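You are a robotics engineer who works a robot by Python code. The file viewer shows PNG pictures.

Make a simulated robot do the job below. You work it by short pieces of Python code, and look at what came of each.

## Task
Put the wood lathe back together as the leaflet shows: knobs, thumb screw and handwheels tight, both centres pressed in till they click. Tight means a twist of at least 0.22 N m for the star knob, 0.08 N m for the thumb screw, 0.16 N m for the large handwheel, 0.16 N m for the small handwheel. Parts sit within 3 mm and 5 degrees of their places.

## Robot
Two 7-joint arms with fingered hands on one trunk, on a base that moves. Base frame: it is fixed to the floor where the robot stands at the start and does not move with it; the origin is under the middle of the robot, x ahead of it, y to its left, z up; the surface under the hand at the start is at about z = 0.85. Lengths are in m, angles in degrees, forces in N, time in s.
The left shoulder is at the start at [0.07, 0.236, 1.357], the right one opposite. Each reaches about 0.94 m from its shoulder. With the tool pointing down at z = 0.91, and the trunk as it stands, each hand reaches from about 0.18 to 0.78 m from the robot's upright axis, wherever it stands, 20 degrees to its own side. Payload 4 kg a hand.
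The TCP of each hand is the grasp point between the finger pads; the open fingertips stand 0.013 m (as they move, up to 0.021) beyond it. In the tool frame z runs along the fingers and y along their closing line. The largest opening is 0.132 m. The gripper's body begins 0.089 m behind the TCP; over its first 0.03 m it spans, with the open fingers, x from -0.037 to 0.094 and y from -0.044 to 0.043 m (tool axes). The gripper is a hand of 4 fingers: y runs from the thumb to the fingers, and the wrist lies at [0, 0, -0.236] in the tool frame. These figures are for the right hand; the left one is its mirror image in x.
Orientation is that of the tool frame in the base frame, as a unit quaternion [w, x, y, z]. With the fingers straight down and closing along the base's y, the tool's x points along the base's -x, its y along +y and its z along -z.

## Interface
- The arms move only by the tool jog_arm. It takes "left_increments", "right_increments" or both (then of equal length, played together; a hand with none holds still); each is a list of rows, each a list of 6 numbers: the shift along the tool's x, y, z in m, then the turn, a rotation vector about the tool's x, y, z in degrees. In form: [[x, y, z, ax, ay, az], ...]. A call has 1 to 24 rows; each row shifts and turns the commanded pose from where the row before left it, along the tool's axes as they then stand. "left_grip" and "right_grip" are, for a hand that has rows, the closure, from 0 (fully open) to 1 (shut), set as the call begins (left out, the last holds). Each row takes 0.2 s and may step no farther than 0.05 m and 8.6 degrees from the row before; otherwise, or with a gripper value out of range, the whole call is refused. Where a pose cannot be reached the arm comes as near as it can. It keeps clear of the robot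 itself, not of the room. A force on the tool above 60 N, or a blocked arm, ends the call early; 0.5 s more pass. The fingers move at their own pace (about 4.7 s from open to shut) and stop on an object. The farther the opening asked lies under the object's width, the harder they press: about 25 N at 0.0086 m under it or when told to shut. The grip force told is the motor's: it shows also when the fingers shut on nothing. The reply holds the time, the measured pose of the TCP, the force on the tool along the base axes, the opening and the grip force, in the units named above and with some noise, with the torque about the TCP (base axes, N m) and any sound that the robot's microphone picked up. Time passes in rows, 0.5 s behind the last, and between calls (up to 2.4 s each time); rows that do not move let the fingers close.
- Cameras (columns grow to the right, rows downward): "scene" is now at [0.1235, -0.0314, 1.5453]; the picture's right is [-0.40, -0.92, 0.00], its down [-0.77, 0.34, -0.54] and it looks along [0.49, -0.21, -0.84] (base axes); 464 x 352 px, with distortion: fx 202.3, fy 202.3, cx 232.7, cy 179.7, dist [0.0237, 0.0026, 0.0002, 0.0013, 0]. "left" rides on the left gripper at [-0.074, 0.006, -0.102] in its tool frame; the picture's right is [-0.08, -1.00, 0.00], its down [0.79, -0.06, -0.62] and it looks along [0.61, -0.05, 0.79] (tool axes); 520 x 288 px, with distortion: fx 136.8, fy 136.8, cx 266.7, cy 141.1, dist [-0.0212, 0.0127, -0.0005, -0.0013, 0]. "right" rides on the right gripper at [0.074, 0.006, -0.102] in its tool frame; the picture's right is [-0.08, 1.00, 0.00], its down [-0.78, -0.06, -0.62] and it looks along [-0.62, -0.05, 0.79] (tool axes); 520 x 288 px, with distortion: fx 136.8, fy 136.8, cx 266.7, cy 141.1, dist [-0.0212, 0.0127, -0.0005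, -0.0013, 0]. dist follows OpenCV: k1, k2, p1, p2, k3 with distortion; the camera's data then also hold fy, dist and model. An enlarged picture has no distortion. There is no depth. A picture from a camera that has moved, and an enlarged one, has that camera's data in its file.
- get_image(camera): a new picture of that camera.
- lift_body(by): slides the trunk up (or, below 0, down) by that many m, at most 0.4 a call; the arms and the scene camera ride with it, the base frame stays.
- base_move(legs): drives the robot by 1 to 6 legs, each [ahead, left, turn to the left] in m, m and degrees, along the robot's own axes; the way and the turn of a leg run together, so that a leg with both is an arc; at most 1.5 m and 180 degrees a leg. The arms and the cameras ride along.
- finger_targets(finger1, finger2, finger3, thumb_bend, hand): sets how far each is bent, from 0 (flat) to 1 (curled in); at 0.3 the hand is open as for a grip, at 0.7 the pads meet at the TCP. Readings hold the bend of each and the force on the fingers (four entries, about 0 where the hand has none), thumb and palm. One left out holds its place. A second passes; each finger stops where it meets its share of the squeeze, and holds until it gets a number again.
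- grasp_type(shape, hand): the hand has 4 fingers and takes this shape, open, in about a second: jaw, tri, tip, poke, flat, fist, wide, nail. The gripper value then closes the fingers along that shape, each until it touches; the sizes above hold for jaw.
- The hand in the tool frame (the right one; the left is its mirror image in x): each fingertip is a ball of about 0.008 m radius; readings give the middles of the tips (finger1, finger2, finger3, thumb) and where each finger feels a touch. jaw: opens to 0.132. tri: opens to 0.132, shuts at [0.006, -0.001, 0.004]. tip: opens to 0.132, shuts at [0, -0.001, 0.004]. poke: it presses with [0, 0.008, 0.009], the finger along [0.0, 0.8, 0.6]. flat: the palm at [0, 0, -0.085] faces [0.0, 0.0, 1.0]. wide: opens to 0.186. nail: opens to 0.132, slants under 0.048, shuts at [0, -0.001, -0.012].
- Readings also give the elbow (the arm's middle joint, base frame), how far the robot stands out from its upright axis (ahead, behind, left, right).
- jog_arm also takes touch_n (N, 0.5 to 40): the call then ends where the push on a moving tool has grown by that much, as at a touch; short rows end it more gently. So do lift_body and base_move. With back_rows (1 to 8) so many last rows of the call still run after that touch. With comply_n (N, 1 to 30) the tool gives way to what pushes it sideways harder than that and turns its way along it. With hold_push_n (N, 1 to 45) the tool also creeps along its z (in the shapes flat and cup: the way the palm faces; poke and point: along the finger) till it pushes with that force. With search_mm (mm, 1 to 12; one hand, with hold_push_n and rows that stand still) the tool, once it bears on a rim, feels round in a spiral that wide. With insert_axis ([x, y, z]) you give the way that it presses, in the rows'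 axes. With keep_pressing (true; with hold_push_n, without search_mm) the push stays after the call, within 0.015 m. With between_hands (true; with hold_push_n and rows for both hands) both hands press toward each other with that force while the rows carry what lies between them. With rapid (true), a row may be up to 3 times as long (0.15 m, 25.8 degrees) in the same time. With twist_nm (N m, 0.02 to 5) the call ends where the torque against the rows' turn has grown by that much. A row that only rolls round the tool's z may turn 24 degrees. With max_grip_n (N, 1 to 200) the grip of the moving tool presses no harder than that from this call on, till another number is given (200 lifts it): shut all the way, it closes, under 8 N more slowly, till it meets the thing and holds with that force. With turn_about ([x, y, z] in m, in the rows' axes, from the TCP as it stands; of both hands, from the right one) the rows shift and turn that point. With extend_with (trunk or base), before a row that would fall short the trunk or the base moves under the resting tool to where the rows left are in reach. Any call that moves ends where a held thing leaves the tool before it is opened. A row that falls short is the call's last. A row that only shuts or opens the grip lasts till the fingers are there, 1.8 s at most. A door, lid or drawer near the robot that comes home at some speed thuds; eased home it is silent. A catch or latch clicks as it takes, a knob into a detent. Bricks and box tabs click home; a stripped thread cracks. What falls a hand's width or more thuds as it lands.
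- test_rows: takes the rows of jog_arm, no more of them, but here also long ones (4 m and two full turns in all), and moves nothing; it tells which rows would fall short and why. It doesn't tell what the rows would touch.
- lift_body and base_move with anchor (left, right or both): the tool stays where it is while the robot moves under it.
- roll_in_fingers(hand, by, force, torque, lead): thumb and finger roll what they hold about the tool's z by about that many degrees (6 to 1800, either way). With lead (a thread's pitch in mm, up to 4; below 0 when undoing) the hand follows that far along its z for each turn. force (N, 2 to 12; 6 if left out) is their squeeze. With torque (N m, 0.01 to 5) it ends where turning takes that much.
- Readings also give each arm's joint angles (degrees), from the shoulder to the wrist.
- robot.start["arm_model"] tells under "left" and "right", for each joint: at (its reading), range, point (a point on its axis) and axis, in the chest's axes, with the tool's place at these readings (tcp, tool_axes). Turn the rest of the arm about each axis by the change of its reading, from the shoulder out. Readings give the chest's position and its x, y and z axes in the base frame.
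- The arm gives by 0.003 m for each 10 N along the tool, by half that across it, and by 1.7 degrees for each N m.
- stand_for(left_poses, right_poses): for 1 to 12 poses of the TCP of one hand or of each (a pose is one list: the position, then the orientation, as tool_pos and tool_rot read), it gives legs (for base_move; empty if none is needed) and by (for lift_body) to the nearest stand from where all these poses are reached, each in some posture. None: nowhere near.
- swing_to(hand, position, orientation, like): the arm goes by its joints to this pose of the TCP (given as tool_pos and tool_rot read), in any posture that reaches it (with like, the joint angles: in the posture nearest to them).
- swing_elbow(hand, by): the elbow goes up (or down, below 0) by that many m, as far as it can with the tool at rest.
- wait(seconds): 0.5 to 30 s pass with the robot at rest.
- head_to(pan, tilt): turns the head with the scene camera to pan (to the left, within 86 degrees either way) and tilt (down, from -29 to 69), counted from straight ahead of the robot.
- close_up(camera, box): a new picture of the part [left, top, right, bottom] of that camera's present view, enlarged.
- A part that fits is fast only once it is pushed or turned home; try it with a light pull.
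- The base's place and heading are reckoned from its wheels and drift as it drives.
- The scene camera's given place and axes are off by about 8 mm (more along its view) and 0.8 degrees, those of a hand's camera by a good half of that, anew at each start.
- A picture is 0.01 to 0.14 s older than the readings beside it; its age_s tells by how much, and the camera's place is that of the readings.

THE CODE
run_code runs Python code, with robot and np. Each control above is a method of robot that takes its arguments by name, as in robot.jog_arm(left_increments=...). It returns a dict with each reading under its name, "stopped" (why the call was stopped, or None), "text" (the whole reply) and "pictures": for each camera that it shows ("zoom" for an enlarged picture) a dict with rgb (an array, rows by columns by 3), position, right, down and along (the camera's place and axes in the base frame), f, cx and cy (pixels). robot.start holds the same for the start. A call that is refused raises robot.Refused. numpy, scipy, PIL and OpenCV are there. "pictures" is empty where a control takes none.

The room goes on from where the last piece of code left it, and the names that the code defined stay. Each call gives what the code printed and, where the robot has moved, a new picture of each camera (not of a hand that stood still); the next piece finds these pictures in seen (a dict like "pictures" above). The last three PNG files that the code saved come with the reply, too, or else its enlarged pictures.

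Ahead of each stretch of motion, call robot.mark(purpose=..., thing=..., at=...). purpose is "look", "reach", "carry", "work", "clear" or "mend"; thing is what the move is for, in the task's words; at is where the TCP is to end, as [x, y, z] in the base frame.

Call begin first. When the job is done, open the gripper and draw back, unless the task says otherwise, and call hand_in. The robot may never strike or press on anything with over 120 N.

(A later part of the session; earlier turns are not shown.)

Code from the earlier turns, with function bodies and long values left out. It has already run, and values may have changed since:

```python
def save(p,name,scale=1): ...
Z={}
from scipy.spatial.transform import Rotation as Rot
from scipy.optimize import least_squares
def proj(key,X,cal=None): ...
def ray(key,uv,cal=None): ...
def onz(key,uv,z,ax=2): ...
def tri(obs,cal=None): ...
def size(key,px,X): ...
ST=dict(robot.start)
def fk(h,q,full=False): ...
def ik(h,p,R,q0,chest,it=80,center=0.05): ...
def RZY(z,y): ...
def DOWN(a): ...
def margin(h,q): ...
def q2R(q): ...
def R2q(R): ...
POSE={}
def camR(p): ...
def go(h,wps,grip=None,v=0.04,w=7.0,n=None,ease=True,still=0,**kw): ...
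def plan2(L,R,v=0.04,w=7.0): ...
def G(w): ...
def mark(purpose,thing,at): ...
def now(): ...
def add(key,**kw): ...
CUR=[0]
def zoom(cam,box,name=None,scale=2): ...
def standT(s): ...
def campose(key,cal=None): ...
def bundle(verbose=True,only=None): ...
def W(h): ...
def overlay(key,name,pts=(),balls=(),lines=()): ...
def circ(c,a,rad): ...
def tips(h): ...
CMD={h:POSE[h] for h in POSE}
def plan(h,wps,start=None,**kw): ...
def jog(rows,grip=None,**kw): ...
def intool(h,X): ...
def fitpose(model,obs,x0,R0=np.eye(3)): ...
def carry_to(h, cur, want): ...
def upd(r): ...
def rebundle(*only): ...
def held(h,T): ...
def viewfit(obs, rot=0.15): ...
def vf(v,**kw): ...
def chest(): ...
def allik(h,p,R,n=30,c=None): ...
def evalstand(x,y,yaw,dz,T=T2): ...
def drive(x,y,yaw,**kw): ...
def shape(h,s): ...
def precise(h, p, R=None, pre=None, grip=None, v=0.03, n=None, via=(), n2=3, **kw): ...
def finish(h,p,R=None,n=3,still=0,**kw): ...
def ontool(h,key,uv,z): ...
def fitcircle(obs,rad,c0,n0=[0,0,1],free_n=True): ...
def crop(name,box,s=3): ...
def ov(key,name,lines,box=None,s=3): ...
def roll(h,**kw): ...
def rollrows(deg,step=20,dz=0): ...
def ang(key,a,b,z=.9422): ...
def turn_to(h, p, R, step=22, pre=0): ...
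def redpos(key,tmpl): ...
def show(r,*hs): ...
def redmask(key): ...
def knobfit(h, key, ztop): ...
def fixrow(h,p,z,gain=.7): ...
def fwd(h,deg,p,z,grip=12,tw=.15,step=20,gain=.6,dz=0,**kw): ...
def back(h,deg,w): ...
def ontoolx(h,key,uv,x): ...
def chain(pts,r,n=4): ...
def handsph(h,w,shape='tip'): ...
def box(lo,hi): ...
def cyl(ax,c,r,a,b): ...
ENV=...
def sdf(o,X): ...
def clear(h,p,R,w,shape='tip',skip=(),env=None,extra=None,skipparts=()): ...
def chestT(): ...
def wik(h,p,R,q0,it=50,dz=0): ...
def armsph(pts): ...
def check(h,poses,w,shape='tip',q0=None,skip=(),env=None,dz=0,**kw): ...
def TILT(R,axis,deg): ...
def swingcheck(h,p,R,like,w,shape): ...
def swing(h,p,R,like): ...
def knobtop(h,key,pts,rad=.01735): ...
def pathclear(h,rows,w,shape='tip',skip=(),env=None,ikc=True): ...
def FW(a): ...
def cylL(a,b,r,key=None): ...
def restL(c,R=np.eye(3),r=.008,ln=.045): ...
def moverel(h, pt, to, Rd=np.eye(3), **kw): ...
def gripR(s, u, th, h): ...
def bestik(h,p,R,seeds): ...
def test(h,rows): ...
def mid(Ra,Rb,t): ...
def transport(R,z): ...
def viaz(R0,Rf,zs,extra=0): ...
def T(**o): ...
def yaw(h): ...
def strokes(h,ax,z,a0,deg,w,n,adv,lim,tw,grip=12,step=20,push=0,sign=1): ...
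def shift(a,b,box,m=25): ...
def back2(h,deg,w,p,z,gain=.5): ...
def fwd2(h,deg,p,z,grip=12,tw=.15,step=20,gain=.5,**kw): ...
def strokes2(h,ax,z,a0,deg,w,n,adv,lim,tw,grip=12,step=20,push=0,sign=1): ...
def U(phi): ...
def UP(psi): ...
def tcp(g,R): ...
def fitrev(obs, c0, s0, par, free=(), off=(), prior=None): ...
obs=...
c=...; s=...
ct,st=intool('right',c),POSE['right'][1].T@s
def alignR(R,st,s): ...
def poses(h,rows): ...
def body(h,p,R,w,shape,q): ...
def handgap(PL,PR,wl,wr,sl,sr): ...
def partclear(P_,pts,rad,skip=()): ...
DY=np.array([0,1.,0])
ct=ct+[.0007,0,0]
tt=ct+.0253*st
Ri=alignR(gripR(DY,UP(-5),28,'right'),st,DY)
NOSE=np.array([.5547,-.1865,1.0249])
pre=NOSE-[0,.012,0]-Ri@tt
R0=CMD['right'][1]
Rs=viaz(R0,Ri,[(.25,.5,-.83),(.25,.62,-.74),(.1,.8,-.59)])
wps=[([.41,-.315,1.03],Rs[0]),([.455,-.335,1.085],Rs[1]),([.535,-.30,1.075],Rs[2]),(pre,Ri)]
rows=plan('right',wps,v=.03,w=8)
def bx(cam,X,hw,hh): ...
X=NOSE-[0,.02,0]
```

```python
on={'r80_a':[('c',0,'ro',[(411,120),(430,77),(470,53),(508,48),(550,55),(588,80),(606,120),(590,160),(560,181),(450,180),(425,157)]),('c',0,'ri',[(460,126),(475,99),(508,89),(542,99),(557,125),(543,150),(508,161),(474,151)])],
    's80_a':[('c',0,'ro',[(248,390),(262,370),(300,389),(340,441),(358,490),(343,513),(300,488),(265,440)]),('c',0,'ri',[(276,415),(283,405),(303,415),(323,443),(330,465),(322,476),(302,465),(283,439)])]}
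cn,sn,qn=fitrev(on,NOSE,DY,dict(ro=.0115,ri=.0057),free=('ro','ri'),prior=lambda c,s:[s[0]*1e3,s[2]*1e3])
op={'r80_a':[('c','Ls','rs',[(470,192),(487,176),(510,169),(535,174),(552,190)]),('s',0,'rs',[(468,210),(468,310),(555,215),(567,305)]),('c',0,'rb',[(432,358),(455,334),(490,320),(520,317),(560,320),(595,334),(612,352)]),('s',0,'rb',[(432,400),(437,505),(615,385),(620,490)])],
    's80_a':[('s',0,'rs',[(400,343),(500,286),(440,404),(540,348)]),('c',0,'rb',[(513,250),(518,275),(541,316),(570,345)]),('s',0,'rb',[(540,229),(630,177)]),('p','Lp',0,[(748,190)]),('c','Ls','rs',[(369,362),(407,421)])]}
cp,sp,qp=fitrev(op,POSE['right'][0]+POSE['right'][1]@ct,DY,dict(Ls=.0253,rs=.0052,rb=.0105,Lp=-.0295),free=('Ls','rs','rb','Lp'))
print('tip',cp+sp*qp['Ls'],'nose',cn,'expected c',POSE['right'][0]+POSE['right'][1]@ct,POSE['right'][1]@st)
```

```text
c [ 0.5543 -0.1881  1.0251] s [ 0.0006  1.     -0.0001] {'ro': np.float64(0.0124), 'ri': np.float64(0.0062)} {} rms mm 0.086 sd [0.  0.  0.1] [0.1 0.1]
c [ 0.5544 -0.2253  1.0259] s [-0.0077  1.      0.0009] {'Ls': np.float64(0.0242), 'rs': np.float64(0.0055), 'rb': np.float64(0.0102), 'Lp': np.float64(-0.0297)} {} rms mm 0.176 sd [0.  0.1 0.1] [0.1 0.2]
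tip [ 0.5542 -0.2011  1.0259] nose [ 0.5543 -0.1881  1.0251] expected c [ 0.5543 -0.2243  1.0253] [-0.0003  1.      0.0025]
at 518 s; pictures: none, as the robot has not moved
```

```python
c,Rc=CMD['right']; p0=POSE['right'][0].copy()
mark('work','drive centre',p0+[0,.037,-.0008])
r=go('right',[(c+[0,.008,-.0008],None),(c+[0,.039,-.0008],None)],n=11,ease=False,touch_n=6)
print(POSE['right'][0]-p0); print(r['text'][:200])
Z['r81_a']=zoom('right',[220,75,310,150],'a.png')
Z['s81_a']=zoom('scene',bx('scene',X,26,20),'c.png')
```

```text
t 520.7 stopped: None
  * right_touch [None, [-0.0006, 0.011, 0.004], None, [0.0005, -0.0103, 0.0034]]
  * right joints allow a turn about the tool's z of [50.0, -360.0]
  right pos [ 0.5537 -0.2029  1.0252] cmd-pos [0.7 2.  0.7] z [-0.0225  0.8878 -0.4597] y [ 0.9963 -0.0182 -0.0839]
   F [0.1, -4.6, -0.5] M [-0.01, -0.01, -0.01] w 0.0184 gf 25.2 ff [0.1, 23.6, 0.0, 0.0, 23.5, 0.1] q [49.8, 10.1, -64.3, 86.1, -54.6, 2.9, 135.9]
[-0.0003  0.0376 -0.0018]
time_s: 520.7
left_tool_pos: [0.4704, -0.1128, 1.0986]
left_tool_rot: [-0.085, -0.701, 0.703, 0.085]
left_wrist_force: [0.1, -0.4, -0.6]
left_moment: [-0.01, 0.0, -0.03]
left_width: 0.0397
left_grip_f
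at 521 s; pictures: scene, right, a.png, c.png
```

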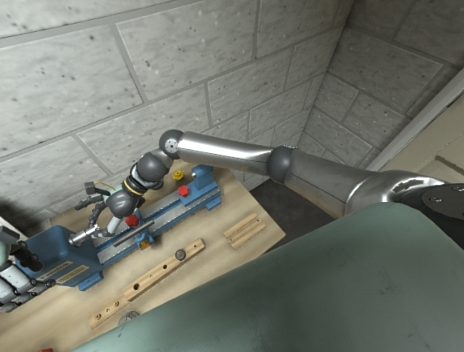

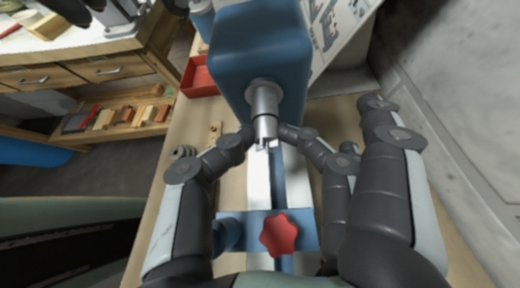

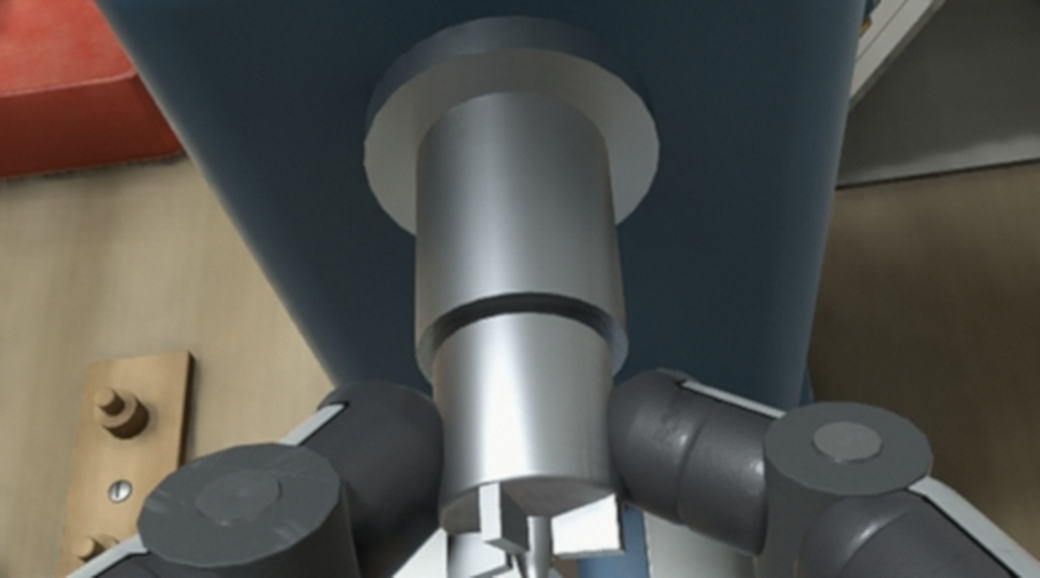

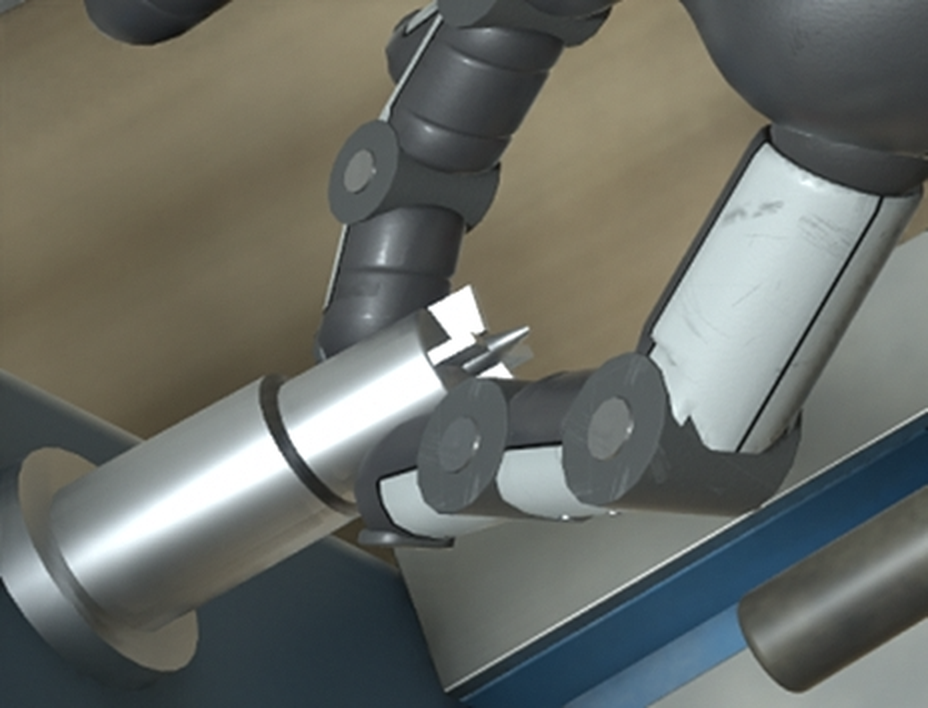

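```python
def snd(r): print('SOUND:',[l for l in r['text'].split('\n') if any(w in l.lower() for w in ('sound','click','heard','thud','crack'))])
snd(r)
c,Rc=CMD['right']
r=go('right',[(c+[0,.008,0],None)],n=8,ease=False,touch_n=18); snd(r)
print(POSE['right'][0]-p0)
Z['r82_a']=zoom('right',[220,75,310,150],'a.png')
Z['s82_a']=zoom('scene',bx('scene',X,26,20),'c.png')
```

```text
SOUND: []
t 522.4 stopped: None
  * right_touch [None, [0.0001, 0.0109, 0.0036], None, [0.0003, -0.0102, 0.0034]]
  * right joints allow a turn about the tool's z of [50.0, -360.0]
  * heard snap
  right pos [ 0.554  -0.2014  1.0259] cmd-pos [ 0.4  8.5 -0.1] z [-0.0202  0.8871 -0.4612] y [ 0.9962 -0.0212 -0.0845]
   F [-2.7, -15.2, 0.8] M [0.0, 0.02, 0.04] w 0.0191 gf 24.8 ff [0.1, 24.8, 0.0, 0.0, 27.1, 0.0] q [49.9, 9.5, -64.4, 85.7, -54.7, 2.6, 136.0]
SOUND: ['heard: snap']
[-0.      0.039  -0.0011]
at 522 s; pictures: scene, a.png, c.png
```

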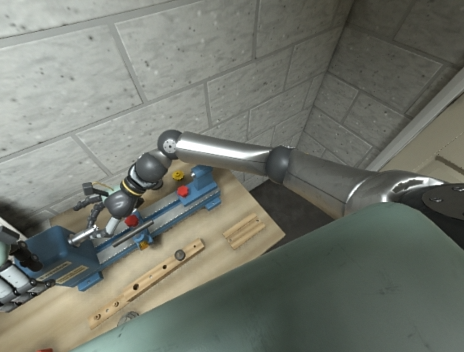

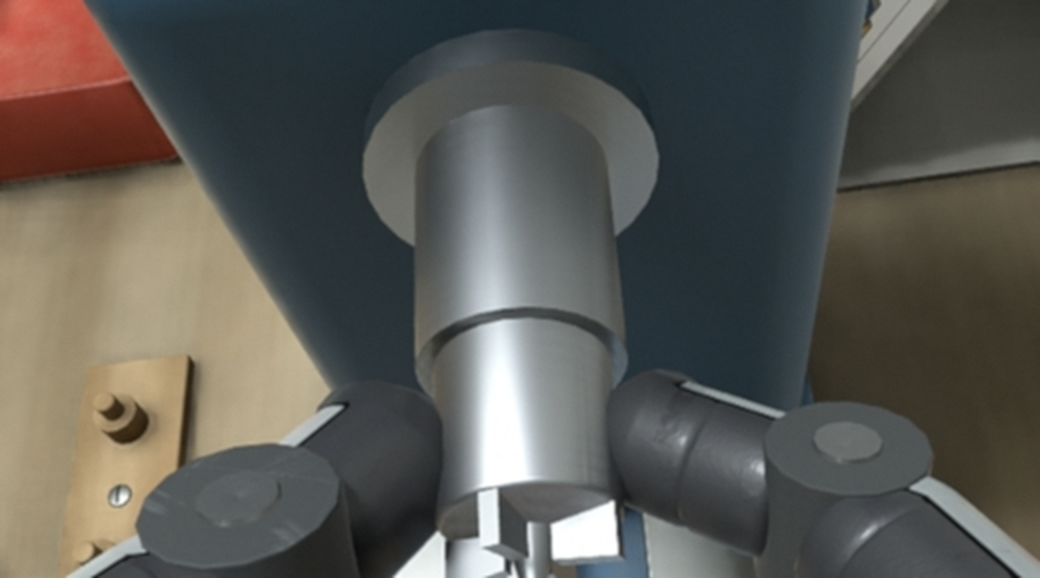

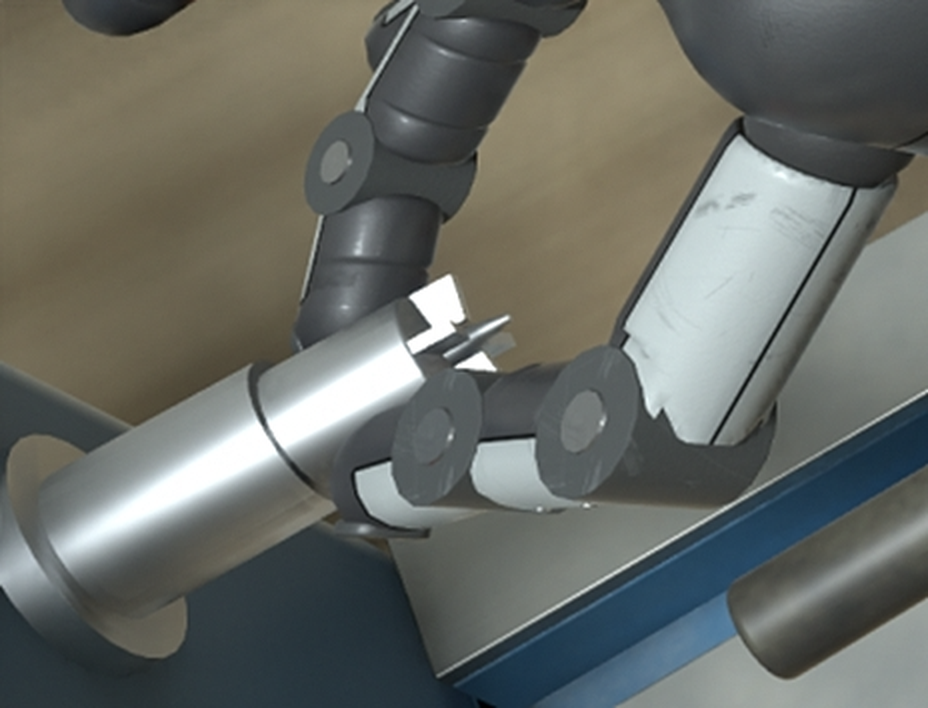

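```python
c,Rc=CMD['right']
r=go('right',[(c-[0,.0105,0],None)],n=4,ease=False,still=2); snd(r)
print(POSE['right'][0]-p0)
Z['r83_a']=zoom('right',[220,75,310,150],'a.png')
```

```text
t 523.7 stopped: None
  * right_mean force [0.06, -0.42, -0.58]
  * right_touch [None, [-0.0002, 0.011, 0.0042], None, [0.0001, -0.0101, 0.0032]]
  * right joints allow a turn about the tool's z of [50.0, -360.0]
  right pos [ 0.554  -0.2027  1.0255] cmd-pos [ 0.4 -0.7  0.3] z [-0.0213  0.888  -0.4594] y [ 0.9964 -0.0191 -0.083 ]
   F [-0.1, 0.6, 0.1] M [-0.02, -0.04, -0.07] w 0.0188 gf 24.9 ff [0.0, 24.4, 0.1, 0.0, 24.6, 0.0] q [49.7, 10.1, -64.1, 86.1, -54.8, 3.0, 135.8]
SOUND: []
[-0.0001  0.0377 -0.0015]
at 524 s; pictures: scene, a.png
```

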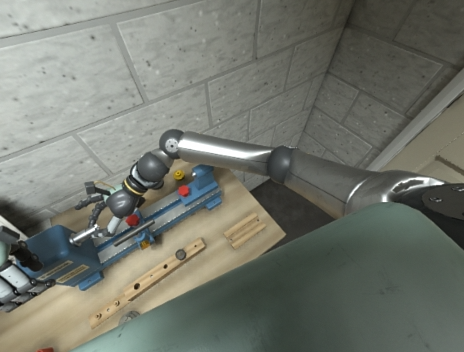

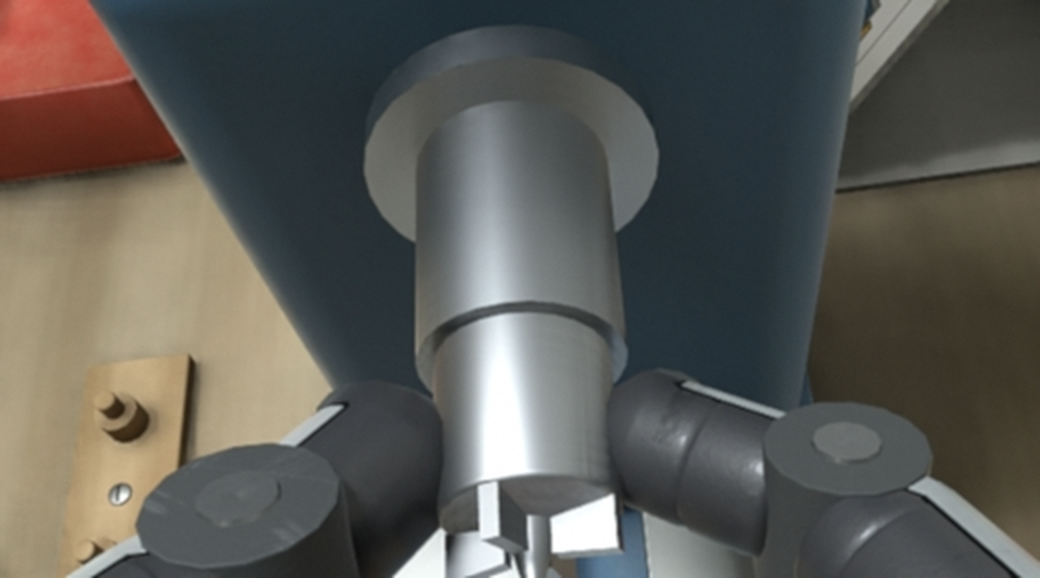

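```python
c,Rc=CMD['right']
r=go('right',[(c-[0,.0025,0],None)],n=2,ease=False,still=3); snd(r)
print(POSE['right'][0]-p0)
Z['r84_a']=zoom('right',[220,75,310,150],'a.png')
```

```text
t 524.8 stopped: None
  * right_mean force [1.18, 5.61, -0.52]
  * right_touch [None, [-0.0006, 0.011, 0.0043], None, [0.0001, -0.0092, 0.0029]]
  * right joints allow a turn about the tool's z of [50.0, -360.0]
  right pos [ 0.554  -0.2039  1.0262] cmd-pos [ 0.4 -2.  -0.3] z [-0.0226  0.8888 -0.4577] y [ 0.9962 -0.0185 -0.0851]
   F [1.1, 5.7, -0.9] M [-0.03, -0.02, -0.07] w 0.0188 gf 25.4 ff [0.0, 23.4, 0.1, 0.0, 22.4, 0.0] q [49.6, 10.3, -64.0, 86.4, -54.7, 3.0, 135.7]
SOUND: []
[-0.      0.0365 -0.0009]
at 525 s; pictures: scene, a.png
```

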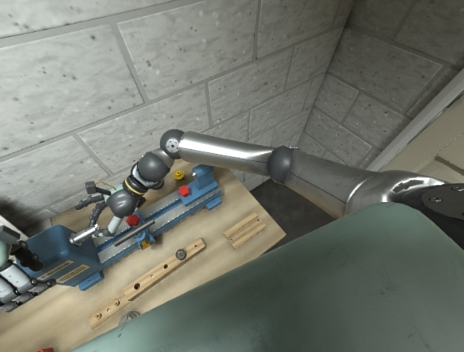

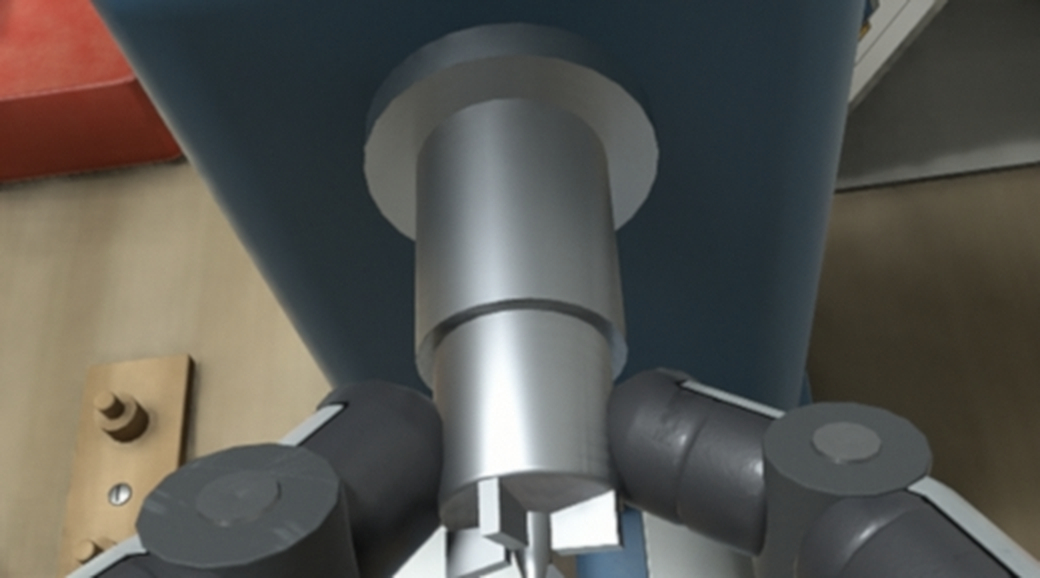

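```python
ENV['drive2']=cyl(1,[.5545,1.025],.0107,-.219,-.187)
c,Rc=CMD['right']
Rw=gripR(DY,UP(-5),22,'right')
WR=[(c+[0,-.03,.022],None),([.555,-.33,1.11],None),([.555,-.62,1.13],Rw)]
Rl=gripR([0,0,-1],U(105),-27,'left'); gl=np.array([0.4050,-0.348,0.8955]); pl=tcp(gl,Rl)
cl,Rcl=CMD['left']
WL=[([.42,-.22,1.09],mid(Rcl,Rl,.35))]
rr=plan2(WL,WR,v=.035)
print(len(rr['left']))
pathclear('right',rr['right'],.036,'tip',skip=('drive2',)); pathclear('left',rr['left'],.04,'jaw'); test('right',rr['right']); test('left',rr['left'])
handgap(poses('left',rr['left']),poses('right',rr['right']),.04,.06,'jaw','tip')
print(clear('left',*poses('left',rr['left'])[-1],.132,'tip'))
r2=plan('left',WL+[(pl+[0,0,.10],mid(Rcl,Rl,.9)),(pl+[0,0,.045],Rl),(pl,Rl)],v=.03); test('left',r2); pathclear('left',r2,.044,'tip',skip=('live','cone'))
```

```text
15
clear [16, 28, 45, 65, 80, 83, 78, 79, 79, 76, 71, 73, 74, 81, 85] (0.0163, 'mid', 'nose') 
 margins [27, 25, 23, 22, 22, 22, 22, 23, 23, 23, 23, 22, 21, 21, 22] [ 77.  56. -83.  83. -62.  59. 121.]
clear [19, 20, 22, 24, 26, 29, 33, 38, 44, 50, 58, 64, 62, 62, 62] (0.0199, 'thumb', 'head') 
 margins [0, 0, 1, 2, 3, 4, 5, 6, 5, 5, 4, 4, 4, 4, 4] [ 122.   37. -118.  139.  -72.   24.   24.]
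right every row is in reach
left every row is in reach
hand gap [91, 98, 112, 125, 128, 142, 159, 178, 198, 221, 244, 269, 295, 316, 323]
(0.0432, 'thumb', 'bar2')
left every row is in reach
clear [20, 27, 38, 57, 61, 57, 51, 43, 34, 24, 16, 18, 32, 12, 6] (0.0064, 'mid', 'rack') 
 margins [0, 2, 5, 4, 4, 6, 11, 16, 16, 16, 15, 13, 12, 11, 10] [  93.   -8. -127.  101.  -73.   15.   42.]
at 525 s; pictures: scene
```

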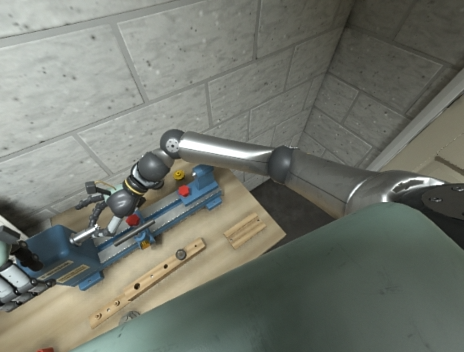

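```python
bx('scene',X,1,1); w1=onz('s_tmp',(578,334),0.0); w2=onz('s_tmp',(662,414),0.0); print(w1,w2)
assert w1[1]<-1.15 and w2[1]<-1.15
mark('reach','live centre',pl)
R_=np.vstack([np.r_[CMD['right'][1].T@[0,.002,0],0,0,0],np.zeros((2,6)),rr['right']]); L_=np.vstack([np.zeros((3,6)),rr['left']])
r=jog({'right':np.vstack([np.zeros((1,6)),rr['right']]),'left':np.vstack([np.zeros((1,6)),rr['left']])},{'right':G(.066)}); snd(r)
r=shape('left','tip')
r2=plan('left',[(pl+[0,0,.105],mid(Rcl,Rl,.9)),(pl+[0,0,.05],Rl)],n=14)
test('left',r2); pathclear('left',r2,.08,'tip',skip=('live','cone'))
```

```text
[ 0.8074 -1.4949  0.    ] [ 0.3001 -1.4868 -0.    ]
t 531.4 stopped: None
  * left joints allow a turn about the tool's z of [190.0, -150.0]
  * right joints allow a turn about the tool's z of [60.0, -340.0]
  right pos [ 0.5559 -0.6202  1.1284] cmd-pos [-0.9  0.2  1.6] z [-0.0331  0.928  -0.3712] y [ 0.9961  0.0004 -0.0879]
   F [0.5, 0.0, 0.3] M [-0.04, 0.01, 0.02] w 0.0652 gf 0.0 ff [0.1, 0.0, 0.0, 0.1, 0.0, 0.1] q [71.7, 54.7, -73.1, 82.7, -69.4, 55.3, 117.5]
  left pos [ 0.4206 -0.2197  1.089 ] cmd-pos [-0.6 -0.3  1. ] z [-0.1854  0.1516 -0.9709] y [-0.9802 -0.0986  0.1718]
   F [-0.4, 0.4, -0.7] M [0.0, 0.03, 0.0] w 0.0397 gf 0.1 ff [0.0, 0.0, 0.0, 0.0, 0.0, 0.0] q [121.9, 38.5, -117.4, 140.2, -72.1, 23.8, 23.3]
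SOUND: []
t 532.3 stopped: None
  left pos [ 0.4207 -0.2199  1.0891] cmd-pos [-0.7 -0.1  0.9] z [-0.1854  0.1518 -0.9709] y [-0.9801 -0.0993  0.1717]
   F [0.1, -0.7, 0.8] M [0.01, -0.03, -0.02] w 0.1314 gf 0.0 ff [0.0, 0.0, 0.0, 0.0, 0.0, 0.0] q [121.9, 38.5, -117.4, 140.1, -72.2, 23.8, 23.3]
[[-0.0228, 0.0999, -0.0098], [0.0001, 0.0728, 0.0066], [0.0231, 0.1004, -0.0098], [0.0003, -0.0717, 0.0057]] [0.05, 0.31, 0.04, 0.32]
left every row is in reach
clear [49, 46, 42, 37, 32, 26, 22, 18, 14, 11, 7, 7, 13, 16] (0.0071, 'thumb', 'bar2') 
 margins [5, 6, 9, 12, 15, 17, 17, 16, 16, 15, 15, 14, 13, 12] [ 101.   -7. -125.  107.  -71.   20.   45.]
at 532 s; pictures: scene, right, left
```

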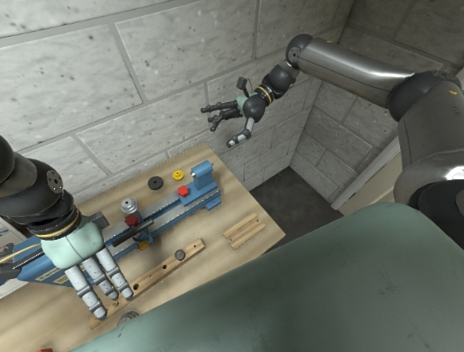

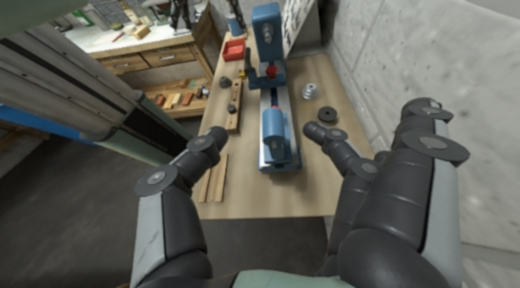

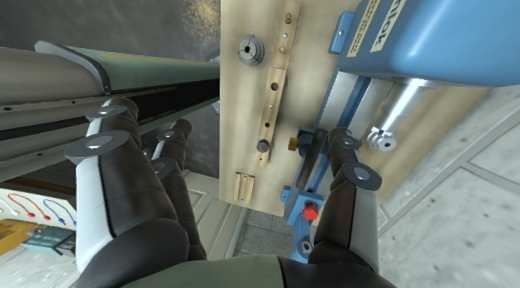

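```python
Z['l85_a']=zoom('left',bx('left',gl+[0,0,.008],22,14),None)
r2=plan('left',[(pl+[-.012,.01,.11],mid(Rcl,Rl,.9)),(pl+[0,0,.05],Rl)],n=18)
assert test('left',r2)
r=jog({'left':r2},{'left':G(.046)})
Z['l86_a']=zoom('left',bx('left',gl+[0,0,.008],45,32),None)
c=np.array([0.405,-0.348,0])
L=[circ(c+[0,0,.903],[0,0,1],.015),circ(c+[0,0,.883],[0,0,1],.015),[c+[0,0,.903],c+[0,0,.9225]]]
ov('l86_a','a.png',L,s=1); ov('l85_a','b.png',L,s=1)
Z['r86_a']=zoom('right',bx('right',gl+[0,0,.02],22,14),None); ov('r86_a','c.png',L,s=1)
```

```text
left every row is in reach
t 536.3 stopped: None
  * left joints allow a turn about the tool's z of [170.0, -130.0]
  left pos [ 0.4055 -0.351   0.9488] cmd-pos [-0.   1.2  0.3] z [-0.1151  0.4408 -0.8902] y [-0.9661 -0.2581 -0.0029]
   F [0.4, 0.9, 0.2] M [0.01, 0.02, -0.01] w 0.0464 gf 0.1 ff [0.0, 0.1, 0.0, 0.1, 0.1, 0.0] q [102.4, -8.0, -126.1, 108.5, -69.1, 20.6, 46.0]
at 536 s; pictures: scene, left, a.png, b.png, c.png
```

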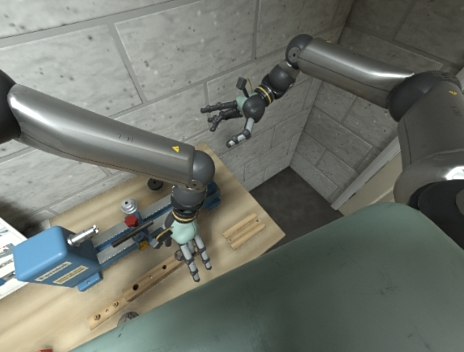

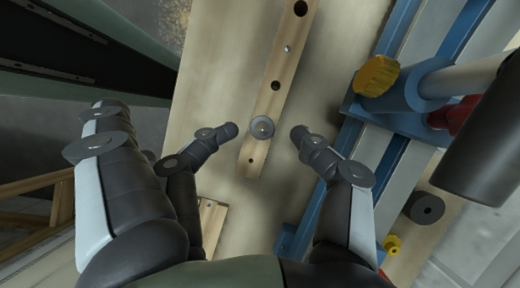

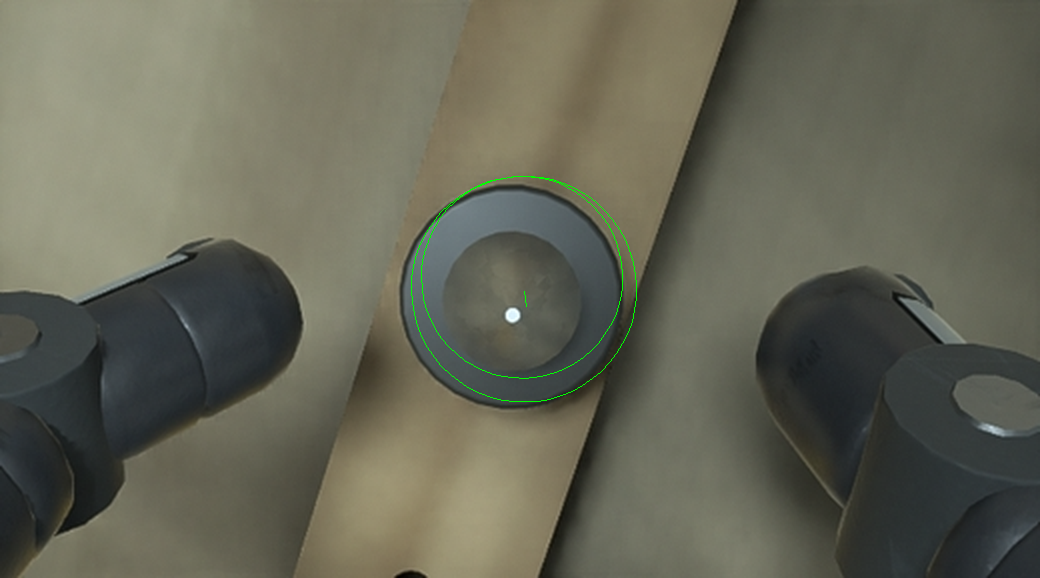

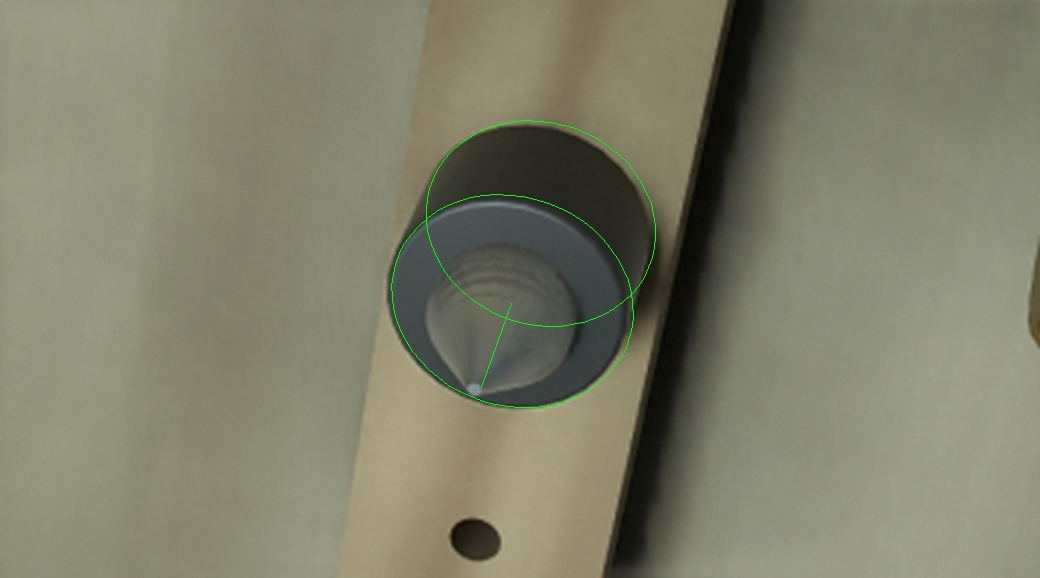

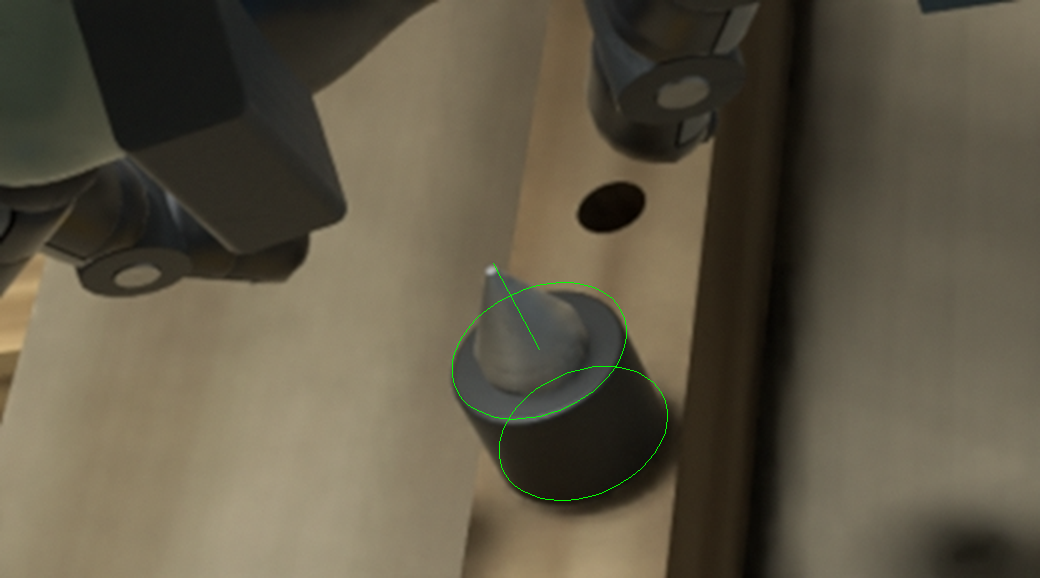

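```python
g=onz('l86_a',(512,297),.903); print(g); gl=np.r_[g[:2],.8958]; pl=tcp(gl,Rl)
r=finish('left',pl,n=6,still=1)
Z['l87_a']=zoom('left',bx('left',gl+[0,0,.004],55,36),None)
c=np.r_[gl[:2],0]; p,R=POSE['left']; cam=np.array(ray('l87_a',(520,288))[0])
def tipcircles(h,key):
    p,R=POSE[h]; cam=np.array(ray(key,(520,288))[0]); out=[]
    for t,rad in zip(ST[h+'_fingertips'],(.008,.008,.008,.0095)):
        x=p+R@t; out.append(circ(x,x-cam,rad))
    return out+[[p+R@ST[h+'_fingertips'][1],p+R@ST[h+'_fingertips'][3]]]
L=[circ(c+[0,0,.903],[0,0,1],.015),circ(c+[0,0,.8958],[0,0,1],.0005),[c+[0,0,.903],c+[0,0,.9225]]]
ov('l87_a','a.png',L+tipcircles('left','l87_a'),s=1)
Z['r87_a']=zoom('right',bx('right',gl+[0,0,.01],22,14),'b.png'); print(intool('left',gl))
```

```text
[ 0.4037 -0.3493  0.903 ]
t 538.1 stopped: None
  * left joints allow a turn about the tool's z of [140.0, -130.0]
  left pos [ 0.4055 -0.3503  0.8994] cmd-pos [-1.4  0.5  0.2] z [-0.1129  0.4417 -0.89  ] y [-0.9663 -0.2575 -0.0053]
   F [0.3, 0.3, 0.1] M [-0.03, 0.0, 0.01] w 0.0464 gf 0.1 ff [0.1, 0.0, 0.0, 0.0, 0.0, 0.0] q [96.2, -10.2, -130.5, 103.0, -67.2, 16.6, 44.4]
[0.0003 0.0015 0.0039]
at 538 s; pictures: scene, left, a.png, b.png
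```

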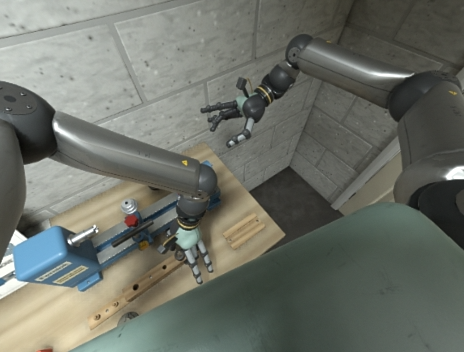

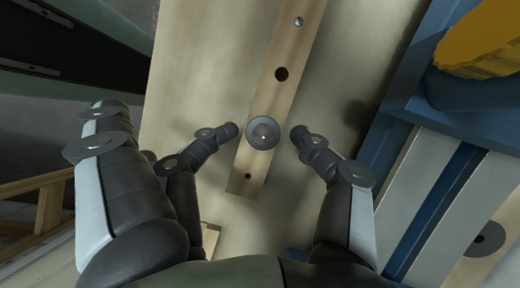

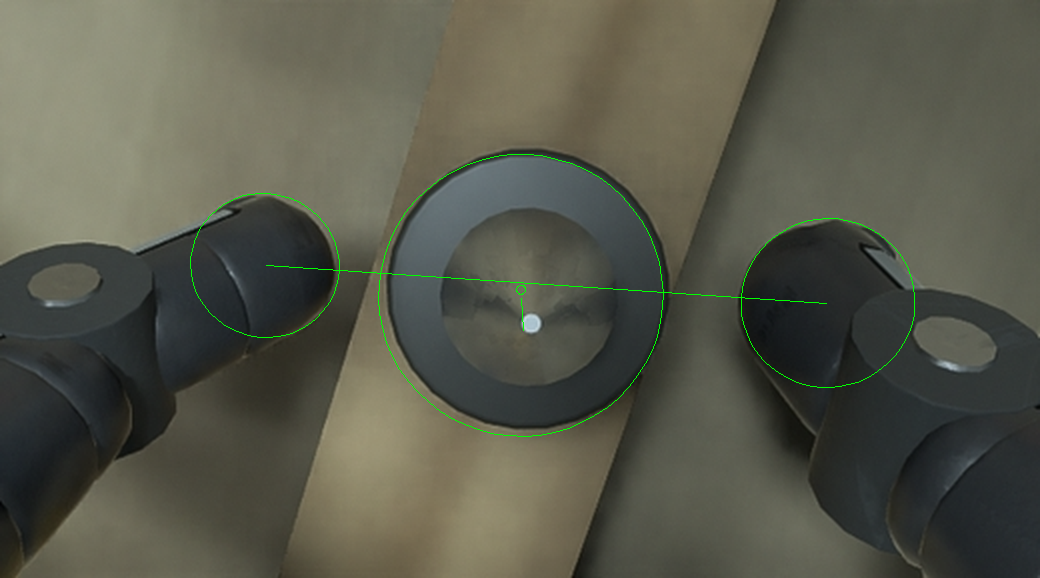

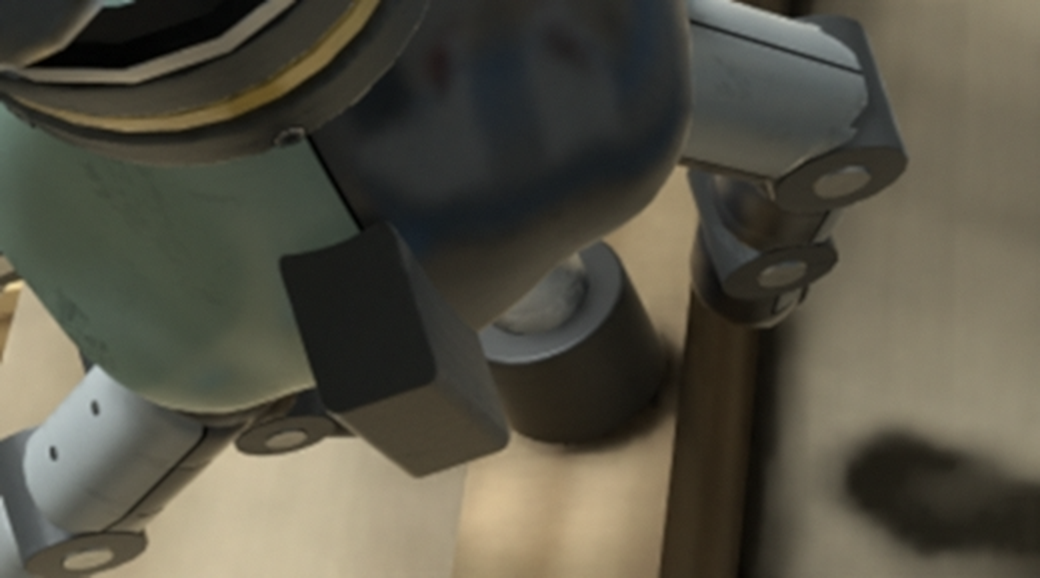

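```python
r=jog({'left':np.zeros((2,6))},{'left':1.0},max_grip_n=25)
print(r['left_fingertips'])
Z['l88_a']=zoom('left',[208,97,318,169],'a.png')
Z['r88_a']=zoom('right',bx('right',gl+[0,0,.01],22,14),'b.png')
```

```text
t 540.0 stopped: None
  * left_mean force [0.04, -0.1, -0.14]
  * left_touch [None, [-0.0007, 0.0165, 0.0032], None, [0.0001, -0.0139, 0.003]]
  * left joints allow a turn about the tool's z of [140.0, -130.0]
  left pos [ 0.4054 -0.3502  0.8992] cmd-pos [-1.3  0.4  0.4] z [-0.1131  0.4417 -0.89  ] y [-0.9663 -0.2573 -0.0049]
   F [0.7, -1.0, 1.1] M [0.01, 0.02, -0.02] w 0.0254 gf 24.7 ff [0.1, 22.5, 0.0, 0.0, 22.5, 0.1] q [96.2, -10.2, -130.5, 103.0, -67.2, 16.6, 44.4]
[[-0.0231, 0.0899, -0.0019], [0.0002, 0.0211, 0.0051], [0.0228, 0.0892, -0.0015], [0.0003, -0.02, 0.0034]]
at 540 s; pictures: scene, left, a.png, b.png
```

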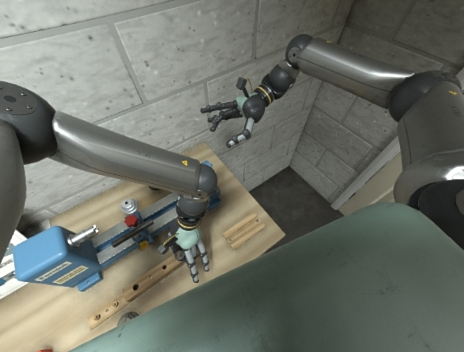

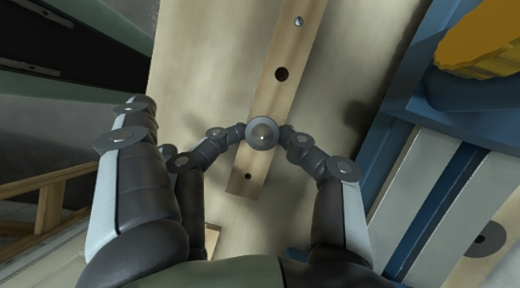

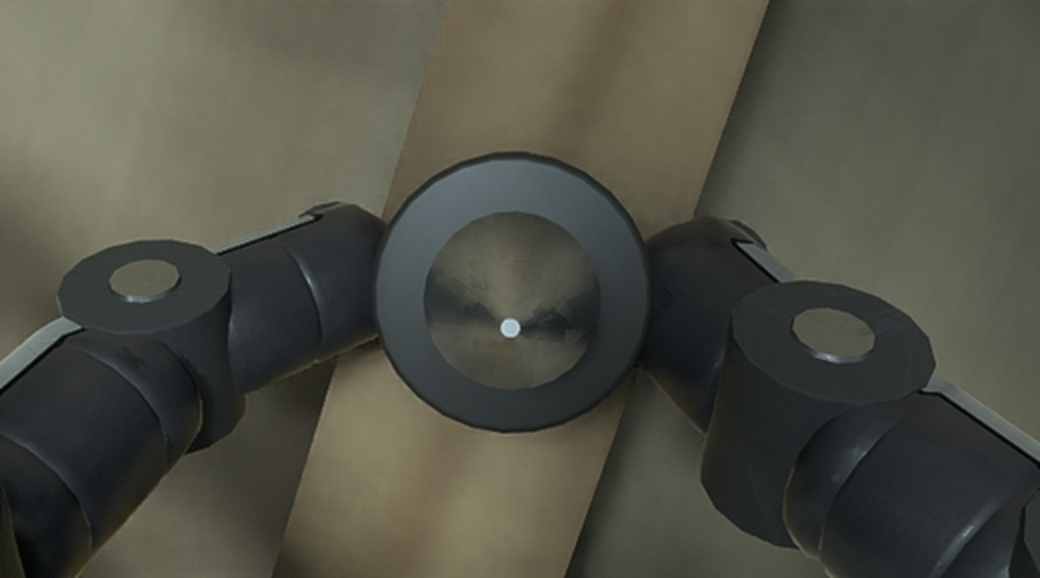

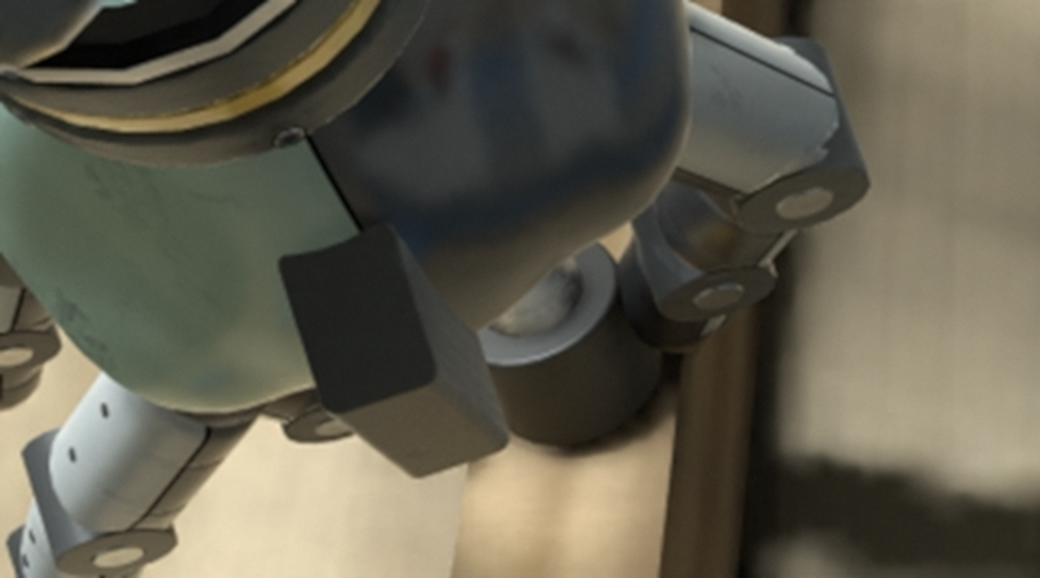

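```python
ENV.pop('live',None); ENV.pop('cone',None)
QUILL=np.array([.5537,-.4994,1.0249])
ct=intool('left',[.404,-.349,.883]); st=POSE['left'][1].T@[0,0,-1.]; tt=ct+.0253*st
Ri=alignR(gripR(-DY,UP(-30),-27,'left'),st,-DY)
mark('carry','live centre',QUILL-Ri@ct)
c,Rc=CMD['left']
r=go('left',[(c+[0,0,.05],None)],n=7,touch_n=8)
Z['l89_a']=zoom('left',[208,97,318,169],'a.png')
Z['r89_a']=zoom('right',bx('right',gl+[0,0,.035],22,14),'b.png')
pre=QUILL+[0,.014,0]-Ri@tt
R0=CMD['left'][1]
wps=[([.41,-.35,1.02],mid(R0,Ri,.2)),([.45,-.37,1.075],mid(R0,Ri,.5)),([.535,-.41,1.065],mid(R0,Ri,.85)),(pre,Ri)]
rows=plan('left',wps,v=.03,w=7)
print(len(rows),pre); pathclear('left',rows,.027,'tip'); test('left',rows)
handgap(poses('left',rows),[POSE['right']],.03,.066,'tip','tip'); partclear(poses('left',rows),[ct,tt],.008)
```

```text
t 542.7 stopped: None
  * left_touch [None, [-0.0001, 0.0155, 0.0037], None, [-0.0003, -0.013, 0.0028]]
  * left joints allow a turn about the tool's z of [180.0, -130.0]
  left pos [ 0.4041 -0.3504  0.9491] cmd-pos [0.  0.6 0.5] z [-0.1165  0.441  -0.8899] y [-0.9663 -0.2573 -0.001 ]
   F [-0.3, -0.1, -2.0] M [0.01, 0.01, 0.04] w 0.0251 gf 25.1 ff [0.0, 22.6, 0.0, 0.0, 22.8, 0.1] q [101.7, -7.7, -125.3, 108.4, -70.1, 20.1, 46.0]
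15 [ 0.5554 -0.4439  1.0257]
clear [22, 15, 23, 31, 36, 40, 43, 42, 44, 54, 60, 46, 28, 19, 17] (0.0159, 'thumb', 'bar2') 
 margins [13, 16, 18, 17, 15, 14, 14, 15, 18, 21, 26, 30, 34, 39, 41] [ 58.  50. -80. 102. -32.  25.  -9.]
left every row is in reach
hand gap [135, 159, 193, 204, 214, 222, 229, 218, 204, 190, 178, 167, 156, 149, 147]
part [25, 48, 68, 67, 64, 63, 63, 62, 62, 67, 64, 48, 27, 11, 5] (0.005999999999999846, 'quill')
at 543 s; pictures: scene, left, a.png, b.png
```

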